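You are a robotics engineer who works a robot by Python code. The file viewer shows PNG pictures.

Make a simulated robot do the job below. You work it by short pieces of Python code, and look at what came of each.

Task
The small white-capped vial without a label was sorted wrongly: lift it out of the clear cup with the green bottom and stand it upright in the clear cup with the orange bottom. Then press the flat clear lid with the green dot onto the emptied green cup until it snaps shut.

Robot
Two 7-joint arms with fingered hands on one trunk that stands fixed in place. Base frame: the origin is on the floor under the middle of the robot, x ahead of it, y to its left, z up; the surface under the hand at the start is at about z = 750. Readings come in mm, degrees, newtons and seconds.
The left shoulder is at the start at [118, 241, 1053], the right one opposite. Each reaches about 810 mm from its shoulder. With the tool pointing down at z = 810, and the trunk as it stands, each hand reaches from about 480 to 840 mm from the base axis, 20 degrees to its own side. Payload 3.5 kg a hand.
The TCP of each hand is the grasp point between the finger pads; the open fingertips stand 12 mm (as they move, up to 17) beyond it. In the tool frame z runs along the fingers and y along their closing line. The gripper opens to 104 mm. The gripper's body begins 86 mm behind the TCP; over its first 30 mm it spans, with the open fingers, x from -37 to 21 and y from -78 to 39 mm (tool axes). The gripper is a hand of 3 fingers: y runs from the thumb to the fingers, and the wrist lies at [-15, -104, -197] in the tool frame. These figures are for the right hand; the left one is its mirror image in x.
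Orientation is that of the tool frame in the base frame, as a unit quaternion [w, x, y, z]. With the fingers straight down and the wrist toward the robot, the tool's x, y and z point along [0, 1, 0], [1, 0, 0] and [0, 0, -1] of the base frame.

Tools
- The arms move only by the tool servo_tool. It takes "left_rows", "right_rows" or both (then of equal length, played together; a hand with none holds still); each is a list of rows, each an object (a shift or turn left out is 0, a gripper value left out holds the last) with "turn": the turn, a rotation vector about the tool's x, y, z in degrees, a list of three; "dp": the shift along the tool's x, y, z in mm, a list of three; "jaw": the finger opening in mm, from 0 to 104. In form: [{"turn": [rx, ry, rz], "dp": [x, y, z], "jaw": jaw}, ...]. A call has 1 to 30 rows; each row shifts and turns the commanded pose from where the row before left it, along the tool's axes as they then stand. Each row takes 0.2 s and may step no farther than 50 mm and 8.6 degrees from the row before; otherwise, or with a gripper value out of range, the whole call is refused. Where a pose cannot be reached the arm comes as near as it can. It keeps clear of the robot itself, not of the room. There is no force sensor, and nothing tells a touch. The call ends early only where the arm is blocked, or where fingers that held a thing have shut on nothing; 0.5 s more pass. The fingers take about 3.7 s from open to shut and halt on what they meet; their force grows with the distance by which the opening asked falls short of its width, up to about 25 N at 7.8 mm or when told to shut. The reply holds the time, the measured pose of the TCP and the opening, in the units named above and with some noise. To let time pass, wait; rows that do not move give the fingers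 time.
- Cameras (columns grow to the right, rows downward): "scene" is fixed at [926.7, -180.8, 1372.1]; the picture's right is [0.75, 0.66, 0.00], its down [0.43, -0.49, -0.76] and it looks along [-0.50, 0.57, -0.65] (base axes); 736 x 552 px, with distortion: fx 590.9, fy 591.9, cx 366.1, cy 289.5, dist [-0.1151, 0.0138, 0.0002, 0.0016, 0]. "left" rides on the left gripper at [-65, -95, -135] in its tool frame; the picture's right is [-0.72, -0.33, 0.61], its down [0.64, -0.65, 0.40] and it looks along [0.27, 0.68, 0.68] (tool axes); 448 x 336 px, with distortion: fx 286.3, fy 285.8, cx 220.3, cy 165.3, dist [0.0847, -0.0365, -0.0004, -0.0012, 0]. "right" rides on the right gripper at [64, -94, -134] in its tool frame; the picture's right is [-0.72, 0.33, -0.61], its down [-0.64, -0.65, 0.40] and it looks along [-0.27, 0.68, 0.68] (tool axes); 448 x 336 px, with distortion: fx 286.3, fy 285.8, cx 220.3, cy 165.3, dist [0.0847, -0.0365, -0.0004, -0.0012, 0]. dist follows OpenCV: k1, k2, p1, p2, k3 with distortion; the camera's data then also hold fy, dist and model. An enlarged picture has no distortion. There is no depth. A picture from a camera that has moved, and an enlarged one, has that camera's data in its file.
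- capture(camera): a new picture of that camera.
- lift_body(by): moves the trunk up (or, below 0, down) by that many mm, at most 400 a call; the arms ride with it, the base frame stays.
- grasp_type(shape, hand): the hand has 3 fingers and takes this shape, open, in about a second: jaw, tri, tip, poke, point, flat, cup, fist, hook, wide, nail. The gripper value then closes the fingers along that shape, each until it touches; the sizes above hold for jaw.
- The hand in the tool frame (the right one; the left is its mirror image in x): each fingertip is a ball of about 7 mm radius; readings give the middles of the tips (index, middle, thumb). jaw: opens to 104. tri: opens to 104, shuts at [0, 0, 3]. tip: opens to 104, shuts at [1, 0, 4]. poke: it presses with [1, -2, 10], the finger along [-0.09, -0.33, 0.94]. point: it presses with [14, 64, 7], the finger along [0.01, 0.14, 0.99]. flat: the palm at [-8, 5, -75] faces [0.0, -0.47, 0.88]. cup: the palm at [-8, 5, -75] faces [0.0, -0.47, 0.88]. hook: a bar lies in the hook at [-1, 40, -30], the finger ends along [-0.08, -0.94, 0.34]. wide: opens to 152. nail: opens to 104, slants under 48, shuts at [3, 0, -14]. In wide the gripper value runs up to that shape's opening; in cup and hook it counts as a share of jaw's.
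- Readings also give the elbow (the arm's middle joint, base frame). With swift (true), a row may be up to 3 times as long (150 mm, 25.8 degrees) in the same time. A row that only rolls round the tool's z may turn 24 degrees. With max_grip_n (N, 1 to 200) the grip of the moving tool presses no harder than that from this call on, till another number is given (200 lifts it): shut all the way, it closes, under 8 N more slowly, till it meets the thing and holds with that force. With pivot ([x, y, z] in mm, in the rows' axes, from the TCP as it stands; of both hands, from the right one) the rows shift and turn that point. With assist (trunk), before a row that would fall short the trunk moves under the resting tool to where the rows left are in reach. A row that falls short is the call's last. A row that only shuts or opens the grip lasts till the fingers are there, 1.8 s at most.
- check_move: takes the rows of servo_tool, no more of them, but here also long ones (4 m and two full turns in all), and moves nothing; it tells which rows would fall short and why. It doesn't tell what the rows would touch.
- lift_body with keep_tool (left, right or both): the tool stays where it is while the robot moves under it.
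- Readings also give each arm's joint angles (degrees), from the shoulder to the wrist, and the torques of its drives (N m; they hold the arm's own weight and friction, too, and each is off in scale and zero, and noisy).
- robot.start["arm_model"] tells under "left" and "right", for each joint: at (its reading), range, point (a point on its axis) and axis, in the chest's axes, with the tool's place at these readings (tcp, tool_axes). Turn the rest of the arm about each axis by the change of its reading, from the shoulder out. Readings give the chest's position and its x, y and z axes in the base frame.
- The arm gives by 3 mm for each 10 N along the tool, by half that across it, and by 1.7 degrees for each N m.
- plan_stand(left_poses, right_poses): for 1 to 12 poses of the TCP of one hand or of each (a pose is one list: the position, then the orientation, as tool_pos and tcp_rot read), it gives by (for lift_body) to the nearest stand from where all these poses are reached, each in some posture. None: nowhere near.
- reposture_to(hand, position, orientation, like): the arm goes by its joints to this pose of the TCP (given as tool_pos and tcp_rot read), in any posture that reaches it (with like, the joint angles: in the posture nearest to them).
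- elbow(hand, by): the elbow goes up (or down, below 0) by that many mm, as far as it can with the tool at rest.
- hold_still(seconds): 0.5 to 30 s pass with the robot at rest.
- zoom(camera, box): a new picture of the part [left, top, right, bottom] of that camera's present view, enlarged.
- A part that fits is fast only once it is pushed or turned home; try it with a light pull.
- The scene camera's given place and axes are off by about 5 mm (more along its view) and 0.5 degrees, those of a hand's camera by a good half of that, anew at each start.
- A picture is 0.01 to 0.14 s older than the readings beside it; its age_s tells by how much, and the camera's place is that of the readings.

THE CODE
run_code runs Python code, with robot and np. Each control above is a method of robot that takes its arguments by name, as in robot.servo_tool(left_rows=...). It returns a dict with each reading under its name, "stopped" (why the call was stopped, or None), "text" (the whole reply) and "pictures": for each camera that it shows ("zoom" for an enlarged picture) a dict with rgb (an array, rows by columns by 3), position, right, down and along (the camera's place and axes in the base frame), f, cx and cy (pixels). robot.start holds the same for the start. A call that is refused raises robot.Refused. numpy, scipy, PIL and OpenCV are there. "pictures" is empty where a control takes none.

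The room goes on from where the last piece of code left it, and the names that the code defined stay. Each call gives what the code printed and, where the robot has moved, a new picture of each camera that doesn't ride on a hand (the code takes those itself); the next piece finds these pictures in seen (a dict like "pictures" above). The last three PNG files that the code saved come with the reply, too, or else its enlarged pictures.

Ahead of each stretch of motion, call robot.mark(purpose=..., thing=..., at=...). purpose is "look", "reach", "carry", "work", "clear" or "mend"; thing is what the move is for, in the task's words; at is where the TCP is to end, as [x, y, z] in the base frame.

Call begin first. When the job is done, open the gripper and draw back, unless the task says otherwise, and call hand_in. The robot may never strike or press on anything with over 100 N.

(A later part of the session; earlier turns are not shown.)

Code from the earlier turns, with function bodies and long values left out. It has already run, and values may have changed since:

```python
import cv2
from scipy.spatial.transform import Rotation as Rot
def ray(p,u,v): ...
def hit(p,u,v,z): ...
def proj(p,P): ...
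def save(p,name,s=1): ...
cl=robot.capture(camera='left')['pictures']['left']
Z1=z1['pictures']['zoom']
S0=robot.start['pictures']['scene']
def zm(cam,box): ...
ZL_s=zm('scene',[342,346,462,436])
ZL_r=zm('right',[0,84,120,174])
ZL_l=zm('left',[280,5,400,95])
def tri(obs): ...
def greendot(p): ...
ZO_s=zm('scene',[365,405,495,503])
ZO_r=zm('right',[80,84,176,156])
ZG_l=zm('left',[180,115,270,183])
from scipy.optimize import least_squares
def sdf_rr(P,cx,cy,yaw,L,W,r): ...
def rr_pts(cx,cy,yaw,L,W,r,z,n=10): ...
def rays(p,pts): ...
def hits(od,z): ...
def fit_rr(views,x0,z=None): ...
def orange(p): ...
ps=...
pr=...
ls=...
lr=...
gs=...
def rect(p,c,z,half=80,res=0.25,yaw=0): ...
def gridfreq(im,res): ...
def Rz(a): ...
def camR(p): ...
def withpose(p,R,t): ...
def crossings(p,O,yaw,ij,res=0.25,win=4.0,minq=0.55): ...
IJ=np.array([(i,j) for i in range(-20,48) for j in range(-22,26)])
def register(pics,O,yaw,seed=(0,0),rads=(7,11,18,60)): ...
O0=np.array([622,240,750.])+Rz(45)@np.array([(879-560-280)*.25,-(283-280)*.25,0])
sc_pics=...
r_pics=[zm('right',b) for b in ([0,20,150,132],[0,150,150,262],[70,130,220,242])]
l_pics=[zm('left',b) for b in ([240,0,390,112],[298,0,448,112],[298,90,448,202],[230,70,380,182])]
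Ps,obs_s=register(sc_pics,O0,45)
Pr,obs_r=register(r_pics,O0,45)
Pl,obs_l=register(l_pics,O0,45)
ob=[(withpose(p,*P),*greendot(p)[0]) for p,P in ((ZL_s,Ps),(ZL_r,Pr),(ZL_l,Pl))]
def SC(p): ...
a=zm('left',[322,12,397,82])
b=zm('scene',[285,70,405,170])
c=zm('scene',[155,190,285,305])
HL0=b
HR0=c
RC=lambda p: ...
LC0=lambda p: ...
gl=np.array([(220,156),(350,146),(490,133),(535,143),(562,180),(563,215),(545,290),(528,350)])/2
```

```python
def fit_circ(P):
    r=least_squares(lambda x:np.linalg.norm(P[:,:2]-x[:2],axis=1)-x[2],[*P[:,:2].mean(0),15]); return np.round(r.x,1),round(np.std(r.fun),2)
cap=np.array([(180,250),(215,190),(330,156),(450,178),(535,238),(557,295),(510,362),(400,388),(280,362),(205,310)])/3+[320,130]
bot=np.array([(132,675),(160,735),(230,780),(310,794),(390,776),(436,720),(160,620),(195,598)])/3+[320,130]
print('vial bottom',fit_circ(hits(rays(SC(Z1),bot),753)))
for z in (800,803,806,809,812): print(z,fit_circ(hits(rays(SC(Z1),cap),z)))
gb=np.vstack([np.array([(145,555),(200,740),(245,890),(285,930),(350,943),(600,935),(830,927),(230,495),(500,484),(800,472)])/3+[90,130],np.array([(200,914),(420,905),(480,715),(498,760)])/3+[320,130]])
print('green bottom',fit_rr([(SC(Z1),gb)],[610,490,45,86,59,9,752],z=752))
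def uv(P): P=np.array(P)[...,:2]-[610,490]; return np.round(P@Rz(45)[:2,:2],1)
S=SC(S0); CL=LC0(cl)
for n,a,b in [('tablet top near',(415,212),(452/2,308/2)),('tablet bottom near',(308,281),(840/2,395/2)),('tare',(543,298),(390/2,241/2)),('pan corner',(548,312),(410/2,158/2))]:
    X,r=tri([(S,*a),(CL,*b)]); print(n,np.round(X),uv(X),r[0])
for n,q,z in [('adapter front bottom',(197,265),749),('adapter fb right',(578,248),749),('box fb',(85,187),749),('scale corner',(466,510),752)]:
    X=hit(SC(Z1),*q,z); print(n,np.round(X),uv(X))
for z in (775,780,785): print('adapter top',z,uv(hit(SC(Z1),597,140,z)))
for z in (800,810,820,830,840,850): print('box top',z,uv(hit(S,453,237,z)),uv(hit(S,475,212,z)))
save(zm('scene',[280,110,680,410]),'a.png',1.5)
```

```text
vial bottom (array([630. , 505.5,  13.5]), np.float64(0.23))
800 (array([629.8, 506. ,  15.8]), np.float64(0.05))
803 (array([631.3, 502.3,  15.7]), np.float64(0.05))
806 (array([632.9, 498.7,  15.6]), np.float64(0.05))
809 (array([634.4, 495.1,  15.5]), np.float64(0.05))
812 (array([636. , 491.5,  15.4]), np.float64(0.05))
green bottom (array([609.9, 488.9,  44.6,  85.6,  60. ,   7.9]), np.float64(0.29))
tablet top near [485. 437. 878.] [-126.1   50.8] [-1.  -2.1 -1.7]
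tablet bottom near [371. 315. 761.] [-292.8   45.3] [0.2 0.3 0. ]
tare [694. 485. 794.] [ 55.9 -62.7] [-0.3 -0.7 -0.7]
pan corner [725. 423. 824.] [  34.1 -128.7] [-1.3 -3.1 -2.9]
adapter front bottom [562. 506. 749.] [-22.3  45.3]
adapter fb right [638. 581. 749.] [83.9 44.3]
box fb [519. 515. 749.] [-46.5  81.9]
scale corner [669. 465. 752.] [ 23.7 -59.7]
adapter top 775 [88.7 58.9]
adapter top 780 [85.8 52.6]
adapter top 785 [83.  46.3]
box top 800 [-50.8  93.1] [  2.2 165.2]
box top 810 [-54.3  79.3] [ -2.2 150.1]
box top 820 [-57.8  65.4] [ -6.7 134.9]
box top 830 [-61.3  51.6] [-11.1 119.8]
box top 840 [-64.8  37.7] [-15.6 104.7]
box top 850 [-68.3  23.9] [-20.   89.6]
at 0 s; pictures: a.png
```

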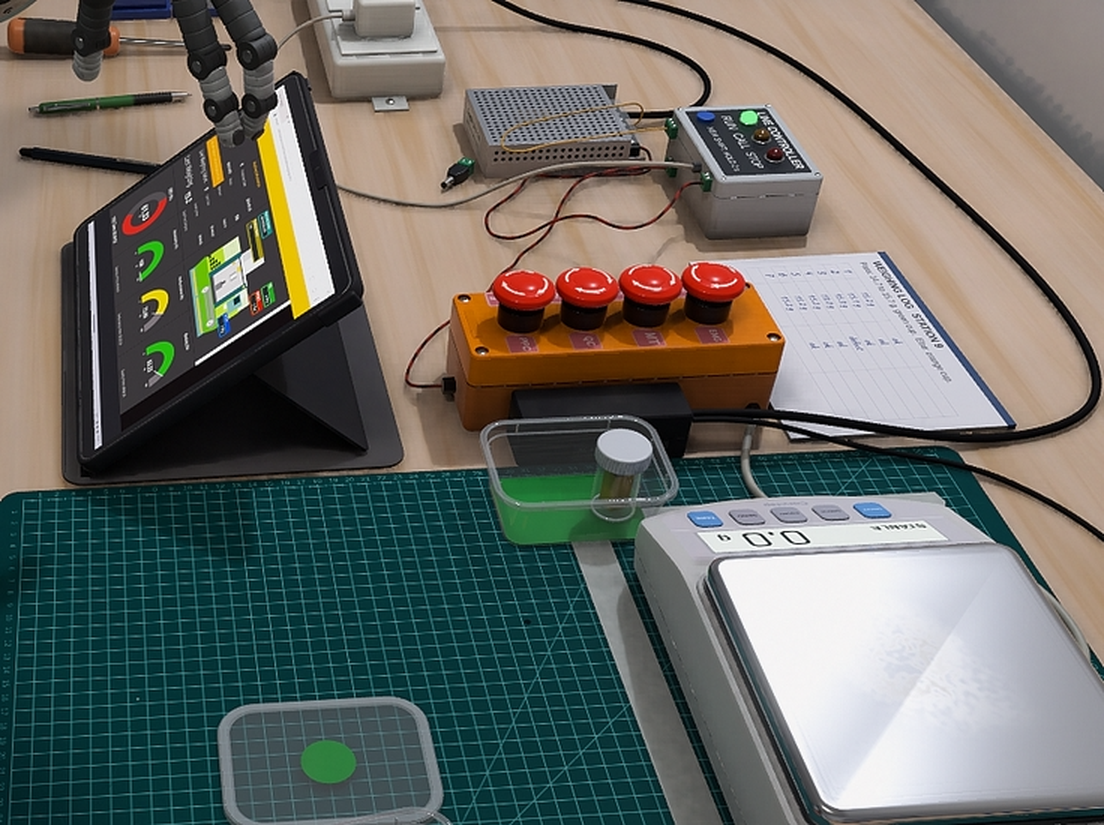

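```python
def quatR(q): return Rot.from_quat([q[1],q[2],q[3],q[0]]).as_matrix()
R0=np.array([[0,1,0],[1,0,0],[0,0,-1.]])
def Ryaw(a,tx=0,ty=0): return Rz(a)@R0@Rot.from_rotvec([tx,ty,0],degrees=True).as_matrix()
def tipsW(r,h='left'): return np.array(r[h+'_tool_pos'])+np.array(r[h+'_fingertips'])@quatR(r[h+'_tcp_rot']).T
def draw_balls(p,P,s=2,rad=7,im=None):
    if im is None: im=cv2.resize(p['rgb'],None,fx=s,fy=s,interpolation=cv2.INTER_CUBIC)
    for X in P:
        d=X-p['position']; d/=np.linalg.norm(d); a=np.cross(d,[0,0,1.]); a/=np.linalg.norm(a); b=np.cross(d,a)
        t=np.linspace(0,2*np.pi,40); c=proj(p,X+rad*(np.cos(t)[:,None]*a+np.sin(t)[:,None]*b))
        cv2.polylines(im,[np.round(((c+.5)*s-.5)*16).astype(np.int32)],True,(255,0,0),1,cv2.LINE_AA,4)
    return im
st=robot.start
nomL=np.array([[-6,59,3],[11,59,4],[0,-59.5,2]]); nomR=nomL*[-1,1,1]
TL=np.array(st['left_tool_pos'])+nomL@R0.T; TR=np.array(st['right_tool_pos'])+nomR@R0.T
save(draw_balls(SC(HL0),TL,1.5),'a.png'); save(draw_balls(SC(HR0),TR,1.5),'b.png'); save(draw_balls(LC0(ZG_l),TL[:2],2),'c.png')
r=robot.capture(camera='left'); print(r['text'], r.keys())
```

```text
taken dict_keys(['stopped', 'text', 'taken', 'pictures'])
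at 0 s; pictures: a.png, b.png, c.png
```

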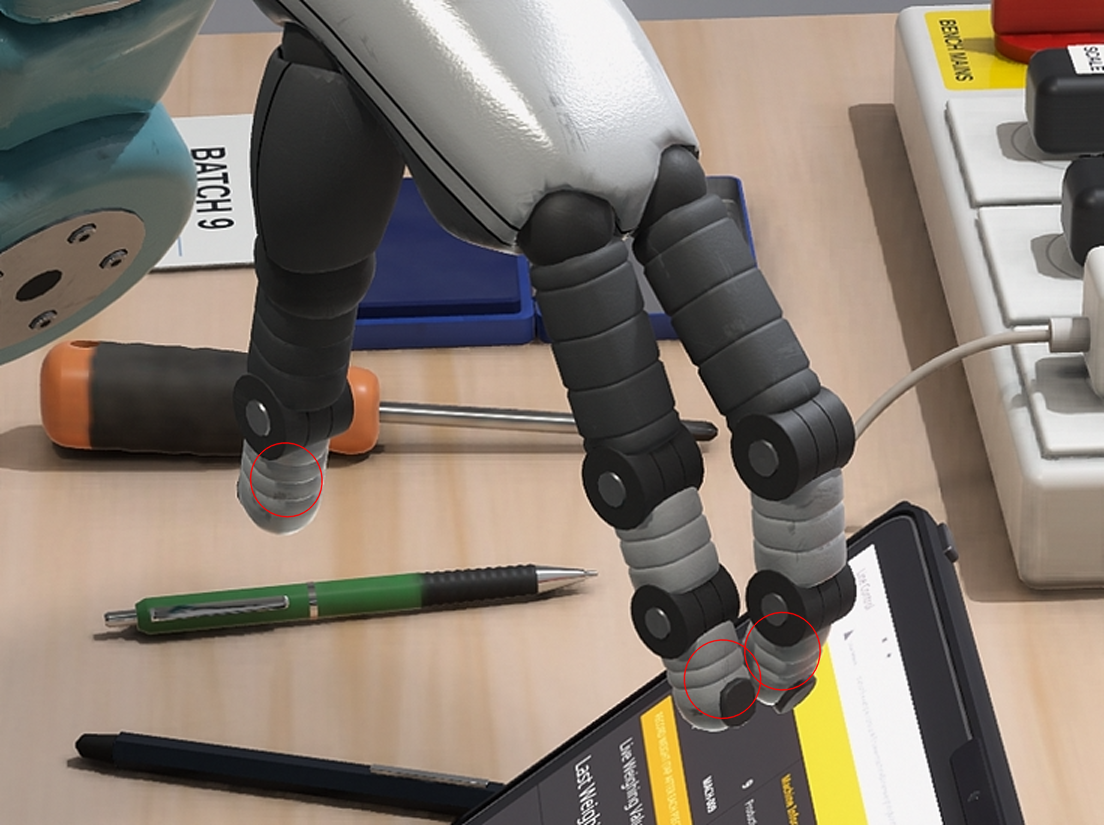

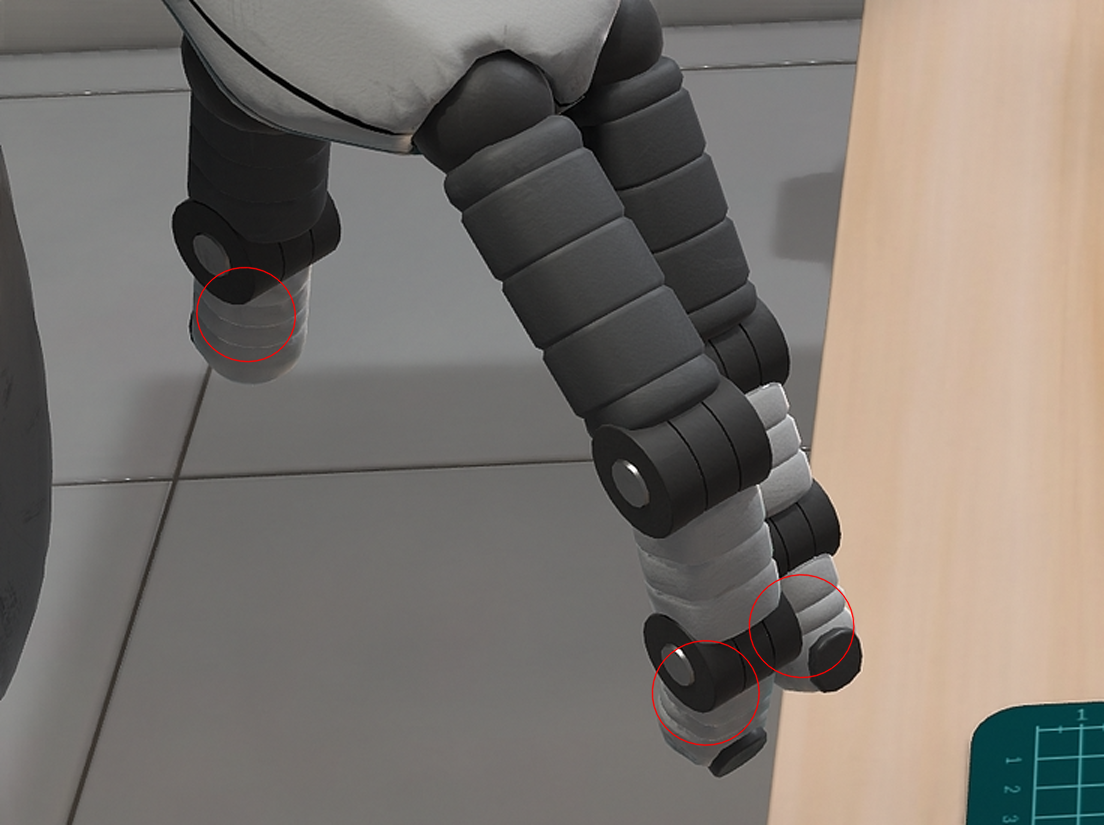

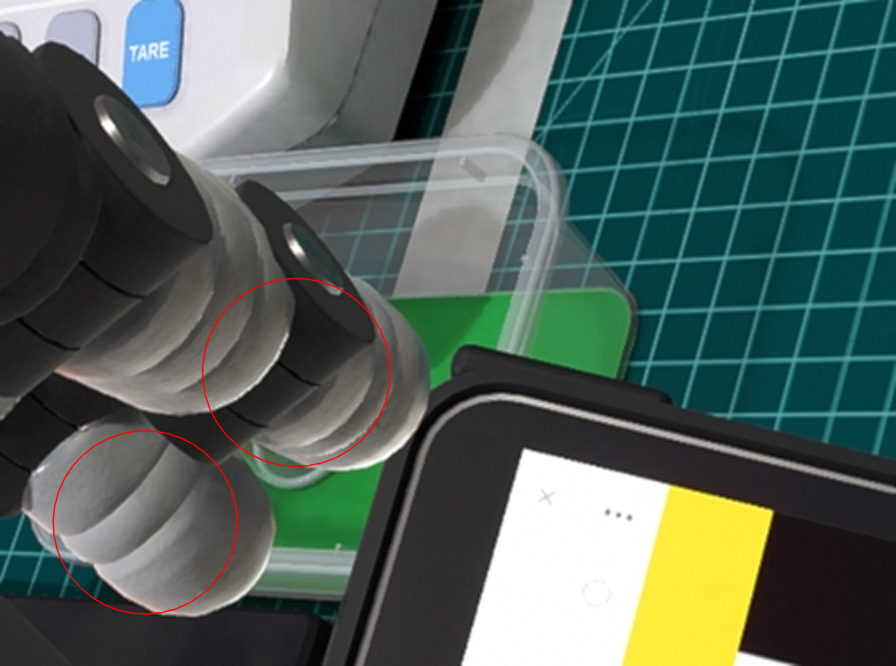

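```python
for T,a,b in ((TL[0],(714,690),(338,378)),(TL[1],(779,671),(182,523))):
    X,r=tri([(SC(HL0),*(np.array(a)/1.5)),(LC0(ZG_l),*(np.array(b)/2))]); print(np.round(T-X,1),r)
for p,T,a in ((HL0,TL[2],(280,494)),(HR0,TR[2],(249,328)),(HR0,TR[0],(803,640))):
    o,d=ray(SC(p),*(np.array(a)/1.5)); e=T-o; print(np.round(e-d*(e@d),1),np.round(d,2))
from scipy.interpolate import PchipInterpolator
from scipy.spatial.transform import Slerp
CMD={'left':[np.array(st['left_tool_pos']),R0.copy()],'right':[np.array(st['right_tool_pos']),R0.copy()]}
def to_rows(p,R,poses):
    rows=[]
    for q in poses:
        row={'dp':[float(x) for x in R.T@(np.array(q[0])-p)],'turn':[float(x) for x in Rot.from_matrix(R.T@q[1]).as_rotvec(degrees=True)]}
        if len(q)>2 and q[2] is not None: row['jaw']=float(q[2])
        rows.append(row); p,R=np.array(q[0],float),q[1]
    return rows
def path(pts,Ra,Rb,n,jaw=None,rot=(0,1),jw=(0,1),smooth=3):
    """polyline with rounded corners, eased speed; rot and jw: share of the time in which the hand turns / the jaw moves"""
    P=np.array(pts,float)
    for _ in range(smooth):
        if len(P)>2:
            Q=[P[0]]
            for a,b in zip(P[:-1],P[1:]): Q+=[.75*a+.25*b,.25*a+.75*b]
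            P=np.array(Q+[P[-1]])
    s=np.r_[0,np.cumsum(np.linalg.norm(np.diff(P,axis=0),axis=1))]
    t=np.arange(1,n+1)/n; v=np.minimum(1,np.minimum(t-.5/n,1-t+.5/n)/0.3); e=np.cumsum(v)/v.sum()
    sl=Slerp([0,1],Rot.from_matrix([Ra,Rb])); out=[]
    for ti,ei in zip(t,e):
        x=np.clip((ti-rot[0])/(rot[1]-rot[0]),0,1); x=0.5*x+0.5*x*x*(3-2*x)
        j=None if jaw is None else jaw[0]+(jaw[1]-jaw[0])*np.clip((ti-jw[0])/(jw[1]-jw[0]),0,1)
        out.append((np.array([np.interp(ei*s[-1],s,P[:,k]) for k in range(3)]),sl(x).as_matrix(),j))
    return out
LOG=[]
def show(r,h='left'):
    R=quatR(r[h+'_tcp_rot'])
    print('t',r['time'],'stopped',r['stopped'],'pos',r[h+'_tool_pos'],'err',np.round(np.array(r[h+'_tool_pos'])-CMD[h][0],1),'roterr',np.round(Rot.from_matrix(CMD[h][1].T@R).as_rotvec(degrees=True),2),'w',r[h+'_width'])
    print('  tips',r[h+'_fingertips'],'elbow',r[h+'_elbow'],'chest',r['chest position']); print('  q',r[h+'_joint angles'],'tau',r[h+'_joint torques'])
def go(poses,h='left',**kw):
    rows=to_rows(*CMD[h],poses); r=robot.servo_tool(**{h+'_rows':rows},**kw)
    if r['stopped'] is None: CMD[h]=[np.array(poses[-1][0],float),poses[-1][1]]
    else:
        print(r['text']); CMD[h]=[np.array(r[h+'_tool_pos']),quatR(r[h+'_tcp_rot'])]
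    LOG.append(r); show(r,h); return r
def chk(poses,h='left'):
    print(robot.check_move(**{h+'_rows':to_rows(*CMD[h],poses)})['text'])
chk([((600,497,950),Ryaw(-40)),((630,506,860),Ryaw(-40)),((630,506,800),Ryaw(-40)),((630,506,880),Ryaw(-40)),((620,350,890),Ryaw(-38)),((715,168,870),Ryaw(-36)),((715,168,800),Ryaw(-36)),((715,168,860),Ryaw(-36)),((622,240,840),Ryaw(45)),((622,240,762),Ryaw(45)),((622,240,830),Ryaw(45)),((610,490,830),Ryaw(45)),((610,490,790),Ryaw(45))])
```

```text
[0.8 1.6 2.2] [array([-0.1, -0.2, -0.2]), array([0.1, 0.2, 0.2])]
[-0.6  1.3  3.3] [array([0. , 0.1, 0.1]), array([-0. , -0.1, -0.1])]
[0.  1.7 2.5] [-0.66  0.62 -0.42]
[-1.   0.6  1.8] [-0.74  0.39 -0.55]
[-1.   0.8  1.6] [-0.64  0.45 -0.62]
left hand would fall short: row 6, 7, 8 (row 6: joint 1, 2 at its end (1 is at the shoulder); short by 12.0 mm and 0.0 degrees; another posture of the arm reaches the last pose; with assist the robot looks for a place from which the rows are in reach)
left fingertips at the last pose, as now bent (base frame): [[655.0, 526.0, 787.0], [643.0, 539.0, 786.0], [568.0, 448.0, 788.0]]
at 0 s; pictures: scene
```

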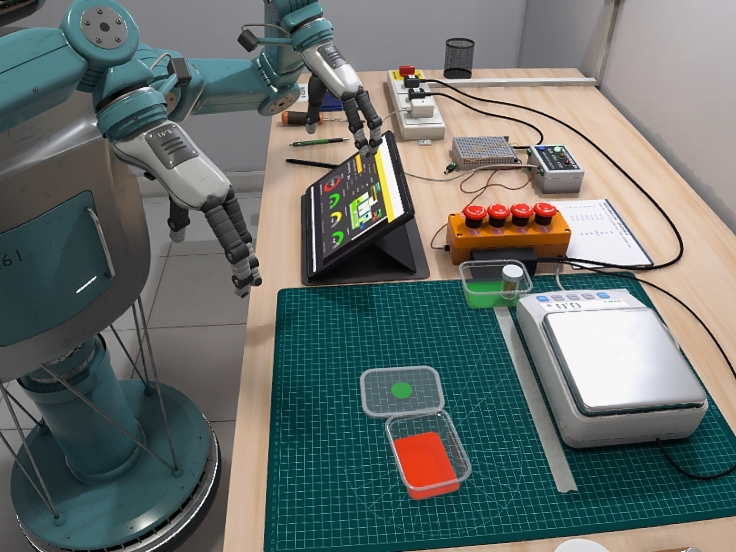

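```python
OFF=np.array([0,1.3,2.6])   # base = mat-registered + OFF
AM=st['arm_model']
def fk(q,h='left',chest=None,full=False):
    m=AM[h]; R=np.eye(3); t=np.zeros(3); pts=[]
    for i in range(7):
        p=np.array(m['point'][i]); pts.append(R@p+t)
        Ri=Rot.from_rotvec(np.array(m['axis'][i])*np.radians(q[i]-m['at'][i])).as_matrix()
        t=t+R@(p-Ri@p); R=R@Ri
    c=chest or st; C=np.array(c['chest axes']).T; c0=np.array(c['chest position'])
    P=c0+C@(R@np.array(m['tcp'])+t); RR=C@R@np.array(m['tool_axes']).T
    return (P,RR,c0+np.array(pts)@C.T) if full else (P,RR)
print(np.round(fk(st['left_joint angles'],full=True)[2])); print(np.round(fk(st['right_joint angles'],'right',full=True)[2]))
rng=np.array(AM['left']['range'])
def ik(P,R,q0,ez=None):
    def f(q):
        p,r,pts=fk(q,full=True)
        return np.r_[p-P,3*Rot.from_matrix(r.T@R).as_rotvec(degrees=True),0.001*(q-q0),0 if ez is None else 0.1*(pts[3,2]-ez)]
    r=least_squares(f,np.clip(q0,rng[:,0]+.1,rng[:,1]-.1),bounds=(rng[:,0],rng[:,1])); return r.x,np.linalg.norm(r.fun[:6])
for P,y in [((630,506,880),-40),((630,506,802),-40),((630,506,802),-20),((715,168,802),-36),((715,168,802),0),((622,240,762),45),((610,490,800),45)]:
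    for ez in (940,1000,1060,1120):
        q,e=ik(np.array(P),Ryaw(y),np.array([80,50,-20,50,90,-80,20.]),ez)
        print(P,y,ez,np.round(q),round(e,1),np.round(fk(q,full=True)[2][3]))
```

```text
[[ 118.  174. 1054.]
 [ 118.  241. 1054.]
 [ 100.  322. 1018.]
 [  76.  524.  955.]
 [ 136.  514. 1026.]
 [ 243.  438. 1162.]
 [ 276.  438. 1118.]]
[[ 118. -173. 1054.]
 [ 118. -240. 1054.]
 [ 200. -242. 1091.]
 [ 391. -216. 1182.]
 [ 409. -125. 1199.]
 [ 390.   63. 1210.]
 [ 423.   63. 1166.]]
(630, 506, 880) -40 940 [  82.   36.   14.   45.   37. -103.  -65.] 1.2 [350. 422. 982.]
(630, 506, 880) -40 1000 [ 84.  48. -19.  43.  70. -92. -58.] 0.0 [ 323.  457. 1000.]
(630, 506, 880) -40 1060 [107.  59. -86.  43. 118. -73. -59.] 0.0 [ 300.  483. 1060.]
(630, 506, 880) -40 1120 [ 131.   52. -147.   43.  164.  -63.  -73.] 0.0 [ 309.  468. 1117.]
(630, 506, 802) -40 940 [ 75.  34.  19.  42.  36. -96. -71.] 0.3 [342. 415. 949.]
(630, 506, 802) -40 1000 [ 85.  55. -56.  42. 102. -73. -62.] 0.0 [ 302.  475. 1000.]
(630, 506, 802) -40 1060 [ 113.   55. -123.   42.  150.  -59.  -73.] 0.0 [ 309.  475. 1060.]
(630, 506, 802) -40 1120 [ 119.   53. -139.   43.  164.  -57.  -77.] 1.0 [ 314.  470. 1075.]
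(630, 506, 802) -20 940 [ 62.  52. -16.  62.  69. -75. -33.] 0.0 [277. 472. 940.]
(630, 506, 802) -20 1000 [ 80.  64. -59.  62.  95. -58. -30.] 0.0 [ 263.  501. 1000.]
(630, 506, 802) -20 1060 [ 113.   65. -113.   62.  122.  -44.  -36.] 0.0 [ 269.  503. 1060.]
(630, 506, 802) -20 1120 [ 130.   58. -147.   62.  150.  -36.  -49.] 0.1 [ 285.  489. 1101.]
(715, 168, 802) -36 940 [ 79.  22. -43.  63.  57. -70. -12.] 0.0 [382. 335. 940.]
(715, 168, 802) -36 1000 [ 93.  30. -77.  63.  80. -54.  -5.] 0.0 [ 389.  366. 1000.]
(715, 168, 802) -36 1060 [ 109.   29. -108.   63.  104.  -39.   -5.] 0.0 [ 395.  363. 1060.]
(715, 168, 802) -36 1120 [ 124.   20. -143.   63.  148.  -25.  -25.] 0.0 [ 401.  325. 1120.]
(715, 168, 802) 0 940 [ 79.  22. -53.  74.  35. -76.  38.] 0.0 [383. 334. 940.]
(715, 168, 802) 0 1000 [ 94.  28. -80.  74.  51. -65.  50.] 0.0 [ 392.  358. 1000.]
(715, 168, 802) 0 1060 [ 109.   27. -106.   74.   65.  -53.   59.] 0.0 [ 398.  355. 1060.]
(715, 168, 802) 0 1120 [ 123.   20. -133.   74.   80.  -38.   66.] 0.0 [ 401.  325. 1120.]
(622, 240, 762) 45 940 [  78.   34.  -69.   95.   31. -101.   94.] 0.0 [356. 389. 940.]
(622, 240, 762) 45 1000 [ 94.  37. -91.  95.  44. -92. 106.] 0.0 [ 371.  398. 1000.]
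(622, 240, 762) 45 1060 [ 110.   34. -113.   95.   56.  -82.  115.] 0.0 [ 383.  387. 1060.]
(622, 240, 762) 45 1120 [ 124.   26. -135.   95.   67.  -68.  122.] 0.0 [ 391.  353. 1120.]
(610, 490, 800) 45 940 [ 59.  57. -33.  90.  33. -86.  60.] 0.0 [258. 484. 940.]
(610, 490, 800) 45 1000 [ 80.  66. -66.  90.  45. -77.  71.] 0.0 [ 257.  505. 1000.]
(610, 490, 800) 45 1060 [ 112.   66. -109.   90.   55.  -66.   80.] 0.0 [ 264.  506. 1060.]
(610, 490, 800) 45 1120 [ 136.   58. -145.   90.   65.  -53.   89.] 0.0 [ 281.  487. 1120.]
at 0 s; pictures: none, as the robot has not moved
```

```python
def tail(y,y2): return [((630,507,802),Ryaw(y)),((630,507,880),Ryaw(y)),((620,350,890),Ryaw((y+y2)/2)),((715,169,870),Ryaw(y2)),((715,169,802),Ryaw(y2)),((715,169,850),Ryaw(y2)),((622,240,830),Ryaw(45)),((622,240,762),Ryaw(45)),((622,240,830),Ryaw(45)),((610,490,830),Ryaw(45)),((610,490,790),Ryaw(45))]
p0=CMD['left'][0]
for name,pts,y,rot in [('A',[p0,(600,480,945),(630,507,870)],-40,(0,1)),('B',[p0,(600,480,945),(630,507,870)],-40,(0.4,1)),('C',[p0,(560,420,925),(630,507,870)],-40,(0,1)),('D',[p0,(560,420,925),(630,507,870)],-40,(0.4,1)),('E',[p0,(560,420,925),(630,507,870)],-25,(0.4,1))]:
    print(name); chk(path(pts,R0,Ryaw(y),13,rot=rot)+tail(y,-25))
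```

```text
A
left hand would fall short: row 17, 18, 19 (row 17: joint 1, 2 at its end (1 is at the shoulder); short by 8.0 mm and 0.0 degrees; another posture of the arm reaches the last pose; with assist the robot looks for a place from which the rows are in reach)
left fingertips at the last pose, as now bent (base frame): [[655.0, 526.0, 787.0], [643.0, 539.0, 786.0], [568.0, 447.0, 788.0]]
B
left hand would fall short: row 17, 18, 19, 21 (row 17: joint 1, 2 at its end (1 is at the shoulder); short by 8.0 mm and 0.0 degrees; another posture of the arm reaches the last pose; with assist the robot looks for a place from which the rows are in reach)
left fingertips at the last pose, as now bent (base frame): [[655.0, 526.0, 787.0], [644.0, 539.0, 786.0], [568.0, 448.0, 788.0]]
C
left hand would fall short: row 17, 18, 19, 21 (row 17: joint 1, 2 at its end (1 is at the shoulder); short by 8.0 mm and 0.0 degrees; another posture of the arm reaches the last pose; with assist the robot looks for a place from which the rows are in reach)
left fingertips at the last pose, as now bent (base frame): [[655.0, 526.0, 787.0], [644.0, 539.0, 786.0], [568.0, 448.0, 788.0]]
D
left hand would fall short: row 17, 18, 19, 21 (row 17: joint 1, 2 at its end (1 is at the shoulder); short by 8.0 mm and 0.0 degrees; another posture of the arm reaches the last pose; with assist the robot looks for a place from which the rows are in reach)
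left fingertips at the last pose, as now bent (base frame): [[655.0, 526.0, 787.0], [644.0, 539.0, 786.0], [568.0, 448.0, 788.0]]
E
left hand would fall short: row 17, 18, 19, 21 (row 17: joint 1, 2 at its end (1 is at the shoulder); short by 8.0 mm and 0.0 degrees; another posture of the arm reaches the last pose; with assist the robot looks for a place from which the rows are in reach)
left fingertips at the last pose, as now bent (base frame): [[655.0, 526.0, 787.0], [643.0, 539.0, 786.0], [568.0, 447.0, 788.0]]
at 0 s; pictures: scene
```

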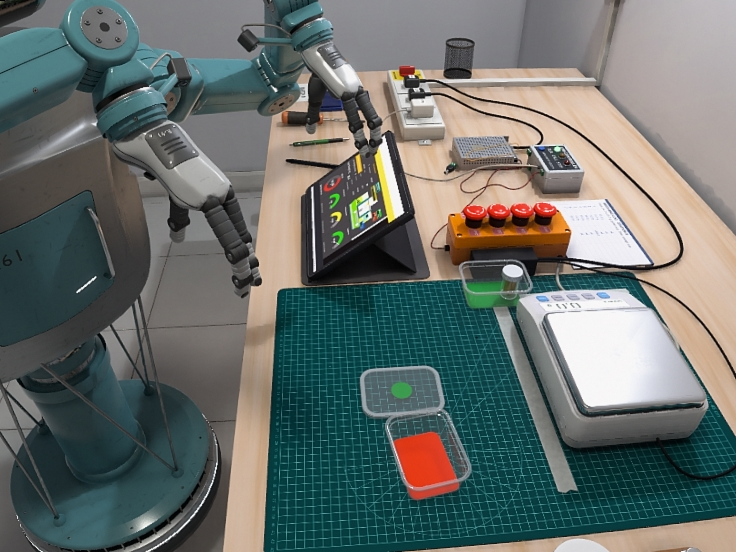

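```python
q0=np.array(st['left_joint angles'])
def W(u,v,z): return np.r_[np.array([610,490])+Rz(45)[:2,:2]@[u,v],z]
tab=np.array([W(-293+(167)*s,v,763+118*s) for s in np.linspace(0,1,20) for v in np.linspace(45,330,30)])
for P,y,ez in [((625,503,900),-38,1030),((630,507,880),-40,1020),((630,507,880),-40,1060),((600,490,930),-30,1030)]:
    q1,e=ik(np.array(P),Ryaw(y),np.array([80,50,-20,50,90,-80,20.]),ez); print(P,np.round(q1),e)
    for s in np.linspace(0,1,9):
        p,R,pts=fk(q0+(q1-q0)*s,full=True); T=p+nomL@R.T
        arm=np.array([pts[3]+(pts[5]-pts[3])*k for k in np.linspace(0,1,8)])
        print('  ',np.round(p),'z-axis',np.round(R[:,2],2),'elbow',np.round(pts[3]),'tip clr',round(min(np.linalg.norm(tab-t,axis=1).min() for t in T)),'arm clr',round(min(np.linalg.norm(tab-t,axis=1).min() for t in arm)))
```

```text
(625, 503, 900) [ 93.  57. -49.  49.  93. -83. -51.] 3.649361036141591e-05
   [347. 423. 965.] z-axis [-0. -0. -1.] elbow [ 76. 524. 955.] tip clr 99 arm clr 205
   [384. 429. 958.] z-axis [-0.01 -0.12 -0.99] elbow [104. 521. 939.] tip clr 79 arm clr 176
   [424. 432. 947.] z-axis [-0.02 -0.21 -0.98] elbow [136. 517. 931.] tip clr 63 arm clr 152
   [466. 432. 934.] z-axis [-0.03 -0.27 -0.96] elbow [169. 512. 930.] tip clr 63 arm clr 138
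   [508. 430. 920.] z-axis [-0.04 -0.29 -0.96] elbow [203. 507. 936.] tip clr 33 arm clr 132
   [547. 431. 907.] z-axis [-0.05 -0.27 -0.96] elbow [234. 501. 951.] tip clr 31 arm clr 130
   [580. 440. 897.] z-axis [-0.05 -0.22 -0.98] elbow [261. 495. 972.] tip clr 60 arm clr 133
   [607. 463. 893.] z-axis [-0.03 -0.12 -0.99] elbow [283. 489. 999.] tip clr 97 arm clr 147
   [625. 503. 900.] z-axis [ 0.  0. -1.] elbow [ 298.  483. 1030.] tip clr 140 arm clr 171
(630, 507, 880) [ 90.  54. -42.  43.  89. -85. -57.] 4.330394888621019e-05
   [347. 423. 965.] z-axis [-0. -0. -1.] elbow [ 76. 524. 955.] tip clr 99 arm clr 205
   [384. 436. 958.] z-axis [ 0.   -0.12 -0.99] elbow [103. 520. 938.] tip clr 78 arm clr 176
   [424. 445. 945.] z-axis [-0.   -0.22 -0.98] elbow [134. 515. 927.] tip clr 61 arm clr 151
   [467. 449. 929.] z-axis [-0.01 -0.28 -0.96] elbow [168. 510. 923.] tip clr 51 arm clr 134
   [510. 449. 911.] z-axis [-0.02 -0.3  -0.95] elbow [202. 503. 928.] tip clr 22 arm clr 126
   [550. 449. 894.] z-axis [-0.03 -0.28 -0.96] elbow [236. 496. 940.] tip clr 39 arm clr 119
   [585. 455. 881.] z-axis [-0.03 -0.23 -0.97] elbow [266. 488. 960.] tip clr 73 arm clr 119
   [612. 473. 875.] z-axis [-0.02 -0.13 -0.99] elbow [291. 480. 987.] tip clr 109 arm clr 133
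   [630. 507. 880.] z-axis [ 0.  0. -1.] elbow [ 310.  472. 1020.] tip clr 147 arm clr 157
(630, 507, 880) [107.  58. -86.  43. 118. -73. -59.] 8.831654342553344e-05
   [347. 423. 965.] z-axis [-0. -0. -1.] elbow [ 76. 524. 955.] tip clr 99 arm clr 205
   [386. 410. 949.] z-axis [-0.05 -0.17 -0.98] elbow [110. 521. 938.] tip clr 78 arm clr 172
   [428. 394. 933.] z-axis [-0.1  -0.28 -0.95] elbow [147. 516. 930.] tip clr 70 arm clr 147
   [471. 376. 916.] z-axis [-0.15 -0.35 -0.92] elbow [185. 510. 932.] tip clr 63 arm clr 135
   [512. 362. 898.] z-axis [-0.18 -0.38 -0.91] elbow [221. 504. 944.] tip clr 32 arm clr 128
   [550. 361. 880.] z-axis [-0.19 -0.36 -0.92] elbow [252. 497. 964.] tip clr 36 arm clr 122
   [585. 380. 865.] z-axis [-0.16 -0.29 -0.94] elbow [277. 491. 991.] tip clr 59 arm clr 131
   [613. 428. 862.] z-axis [-0.09 -0.17 -0.98] elbow [ 293.  486. 1024.] tip clr 92 arm clr 153
   [630. 507. 880.] z-axis [ 0.  0. -1.] elbow [ 300.  483. 1060.] tip clr 147 arm clr 186
(600, 490, 930) [ 89.  66. -46.  68.  92. -81. -32.] 2.5016298174314723e-05
   [347. 423. 965.] z-axis [-0. -0. -1.] elbow [ 76. 524. 955.] tip clr 99 arm clr 205
   [383. 421. 961.] z-axis [-0.  -0.1 -1. ] elbow [104. 523. 945.] tip clr 85 arm clr 180
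   [420. 418. 957.] z-axis [-0.01 -0.17 -0.99] elbow [134. 522. 941.] tip clr 75 arm clr 160
   [457. 415. 951.] z-axis [-0.02 -0.21 -0.98] elbow [163. 519. 944.] tip clr 77 arm clr 149
   [493. 414. 945.] z-axis [-0.03 -0.22 -0.98] elbow [190. 517. 953.] tip clr 66 arm clr 146
   [527. 418. 938.] z-axis [-0.03 -0.2  -0.98] elbow [214. 514. 967.] tip clr 51 arm clr 149
   [557. 430. 932.] z-axis [-0.03 -0.16 -0.99] elbow [234. 512. 985.] tip clr 55 arm clr 156
   [582. 453. 929.] z-axis [-0.02 -0.09 -1.  ] elbow [ 249.  510. 1006.] tip clr 79 arm clr 166
   [600. 490. 930.] z-axis [ 0.  0. -1.] elbow [ 259.  508. 1030.] tip clr 114 arm clr 181
at 0 s; pictures: none, as the robot has not moved
```

```python
for P,y,ez in [((605,495,945),-32,1030),((605,495,945),-32,1070),((600,490,930),-20,1030)]:
    q1,e=ik(np.array(P),Ryaw(y),np.array([80,50,-20,50,90,-80,20.]),ez); print(P,np.round(q1),e)
    poses=[fk(q0+(q1-q0)*s) for s in np.linspace(0,1,11)[1:]]
    print(min(min(np.linalg.norm(tab-t,axis=1).min() for t in p+nomL@R.T) for p,R in poses))
    chk(poses+tail(-40,-30))
```

```text
(605, 495, 945) [ 90.  62. -40.  62.  88. -87. -36.] 2.2584632632761948e-05
54.94746201077375
left hand would fall short: row 14, 15, 16 (row 14: joint 1, 2 at its end (1 is at the shoulder); short by 9.0 mm and 0.0 degrees; another posture of the arm reaches the last pose; with assist the robot looks for a place from which the rows are in reach)
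left fingertips at the last pose, as now bent (base frame): [[655.0, 526.0, 787.0], [643.0, 539.0, 786.0], [568.0, 447.0, 788.0]]
(605, 495, 945) [110.  67. -77.  62. 106. -76. -37.] 5.587326257784114e-05
54.665426958269315
left hand would fall short: row 14, 15, 16, 18 (row 14: joint 1, 2 at its end (1 is at the shoulder); short by 10.0 mm and 0.0 degrees; another posture of the arm reaches the last pose; with assist the robot looks for a place from which the rows are in reach)
left fingertips at the last pose, as now bent (base frame): [[655.0, 526.0, 787.0], [644.0, 539.0, 786.0], [568.0, 448.0, 788.0]]
(600, 490, 930) [ 87.  69. -47.  75.  88. -77. -19.] 2.078127328688685e-05
53.75841862852417
left hand would fall short: row 14, 15, 16 (row 14: joint 1, 2 at its end (1 is at the shoulder); short by 9.0 mm and 0.0 degrees; another posture of the arm reaches the last pose; with assist the robot looks for a place from which the rows are in reach)
left fingertips at the last pose, as now bent (base frame): [[655.0, 526.0, 787.0], [644.0, 539.0, 786.0], [568.0, 448.0, 788.0]]
at 0 s; pictures: scene
```

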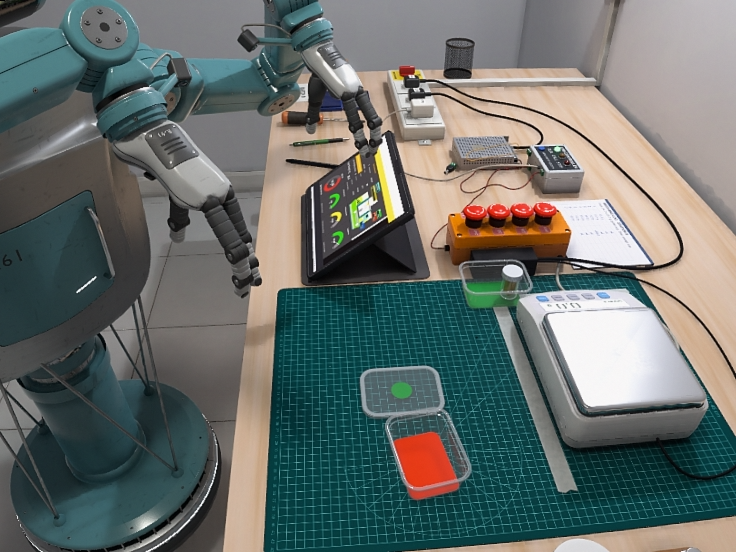

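```python
def Rq(R):
    q=Rot.from_matrix(R).as_quat(); return [float(q[3]),float(q[0]),float(q[1]),float(q[2])]
Pa=np.array([612,498,948.]); Ra=Ryaw(-34)
q1,e=ik(Pa,Ra,np.array([80,50,-20,50,90,-80,20.]),1040); print(np.round(q1))
robot.mark(purpose='reach',thing='small white-capped vial',at=[630,507,802])
r=robot.reposture_to(hand='left',position=[float(x) for x in Pa],orientation=Rq(Ra),like=[float(x) for x in q1])
CMD['left']=[Pa,Ra]; print(r['text']); show(r); LOG.append(r)
c=robot.capture(camera='left')['pictures']['left']; save(c,'a.png',2)
```

```text
[ 94.  60. -45.  57.  90. -87. -40.]
time: 3.6
left_tool_pos: [611.1, 498.2, 947.9]
left_tcp_rot: [0.002, 0.883, 0.469, -0.002]
left_width: 103.7
left_shape: jaw
left_fingertips: [[-6.0, 57.5, 2.6], [10.8, 59.3, 4.6], [-0.4, -59.2, 1.3]]
left_joint angles: [93.4, 59.6, -42.6, 56.4, 88.4, -88.4, -40.7]
left_joint torques: [11.72, 2.74, 4.25, 2.71, 0.25, 0.46, 0.05]
left_elbow: [286.3, 489.9, 1035.9]
right_tool_pos: [494.1, 76.7, 1013.0]
right_tcp_rot: [0.0, 0.707, 0.707, -0.001]
right_width: 103.8
right_shape: jaw
right_fingertips: [[6.1, 58.7, 3.1], [-10.8, 58.1, 4.8], [0.4, -58.4, 2.2]]
right_joint angles: [130.8, 0.8, -84.8, 94.5, -101.8, 95.9, -87.5]
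right_joint torques: [11.9, 3.49, 6.28, -2.4, -0.63, 0.1, 0.07]
right_elbow: [392.1, -215.5, 1182.7]
trunk travel left (down, up): [-153.0, 601.0]
chest position: [99.0, 0.2, 1058.9]
chest axes: [[0.9615, 0.0, -0.2749], [0.0, 1.0, 0.0], [0.2749, 0.0, 0.9615]]
t 3.6 stopped None pos [611.1, 498.2, 947.9] err [-0.9  0.2 -0.1] roterr [-0.09 -0.31  0.05] w 103.7
  tips [[-6.0, 57.5, 2.6], [10.8, 59.3, 4.6], [-0.4, -59.2, 1.3]] elbow [286.3, 489.9, 1035.9] chest [99.0, 0.2, 1058.9]
  q [93.4, 59.6, -42.6, 56.4, 88.4, -88.4, -40.7] tau [11.72, 2.74, 4.25, 2.71, 0.25, 0.46, 0.05]
at 4 s; pictures: scene, a.png
```

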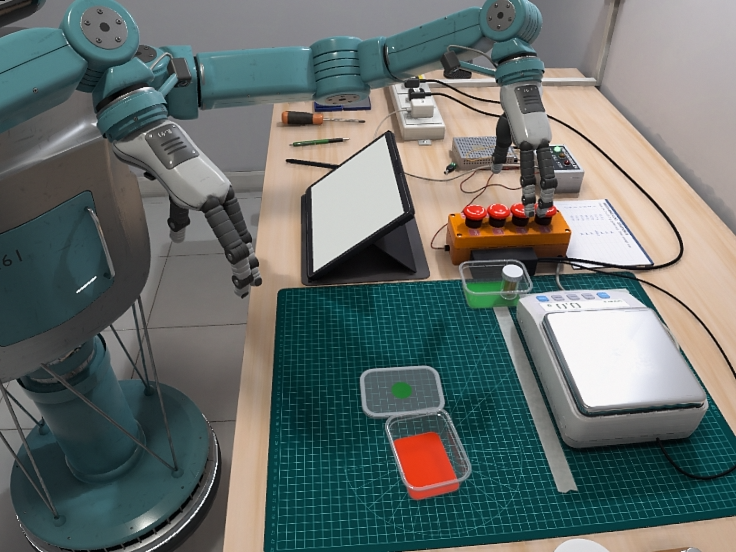

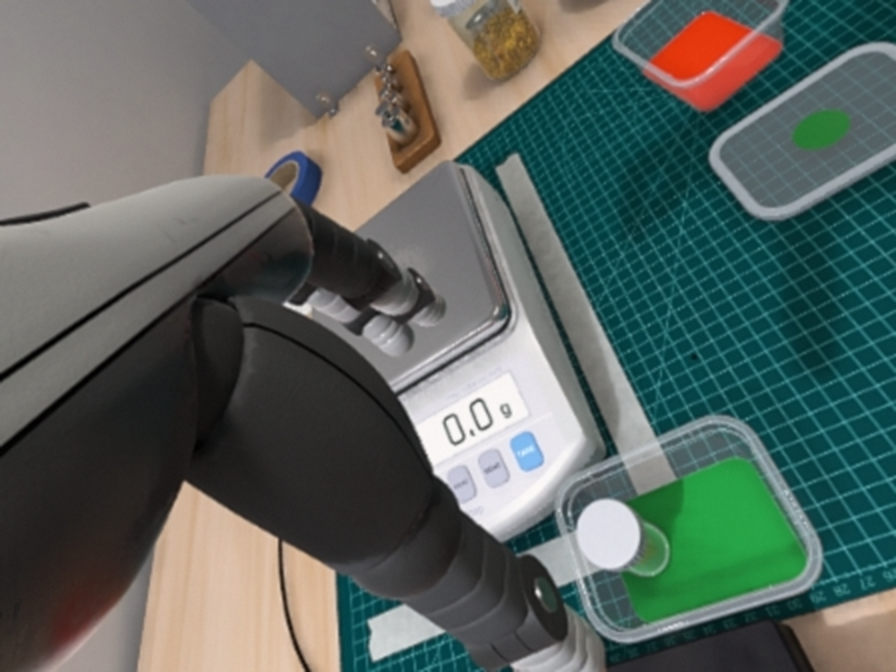

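```python
# hand-eye correction (tool frame) from the start picture, in the base frame with OFF applied
OB=O0+OFF
def SB(p): return withpose(p,Ps[0],Ps[1]+OFF)
HE=[camR(cl).T@Pl[0], camR(cl).T@(Pl[1]+OFF-cl['position'])]
def LH(p): R=camR(p); return withpose(p,R@HE[0],p['position']+R@HE[1])
lp=[zm('left',b) for b in ([250,40,400,152],[298,100,448,212],[298,200,448,312],[298,0,448,112])]
P1,ob1=register([LH(p) for p in lp],OB,45,seed=(8,8))
ZG1=zm('left',[265,200,425,328]); G1=withpose(ZG1,*P1)
def overlay(p,curves,s=2,col=(255,0,0)):
    im=cv2.resize(p['rgb'],None,fx=s,fy=s,interpolation=cv2.INTER_CUBIC)
    for C in curves:
        c=proj(p,C); cv2.polylines(im,[np.round(((c+.5)*s-.5)*16).astype(np.int32)],True,col,1,cv2.LINE_AA,4)
    return im
def circ(x,y,z,r): t=np.linspace(0,2*np.pi,50); return np.stack([x+r*np.cos(t),y+r*np.sin(t),np.full(50,z)],1)
cv=[circ(630,507,802.9,15.8),rr_pts(610,490.3,44.7,106,80,18,791.5),rr_pts(610,490.3,44.7,85.6,59.6,8,754.5)]
save(overlay(G1,cv,3),'a.png'); save(overlay(SB(Z1),cv,2),'b.png')
t1=zm('scene',[280,110,680,410]); save(t1,'c.png',1.5)
chk([((630,507,860),Ryaw(-40))]+tail(-40,-30))
```

```text
n 597 med res 0.14 x [-0.08  0.07 -0.06 -0.1   1.09 -0.88]
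every row is in reach
left fingertips at the last pose, as now bent (base frame): [[655.0, 527.0, 787.0], [644.0, 539.0, 786.0], [568.0, 448.0, 788.0]]
at 4 s; pictures: scene, a.png, b.png, c.png
```

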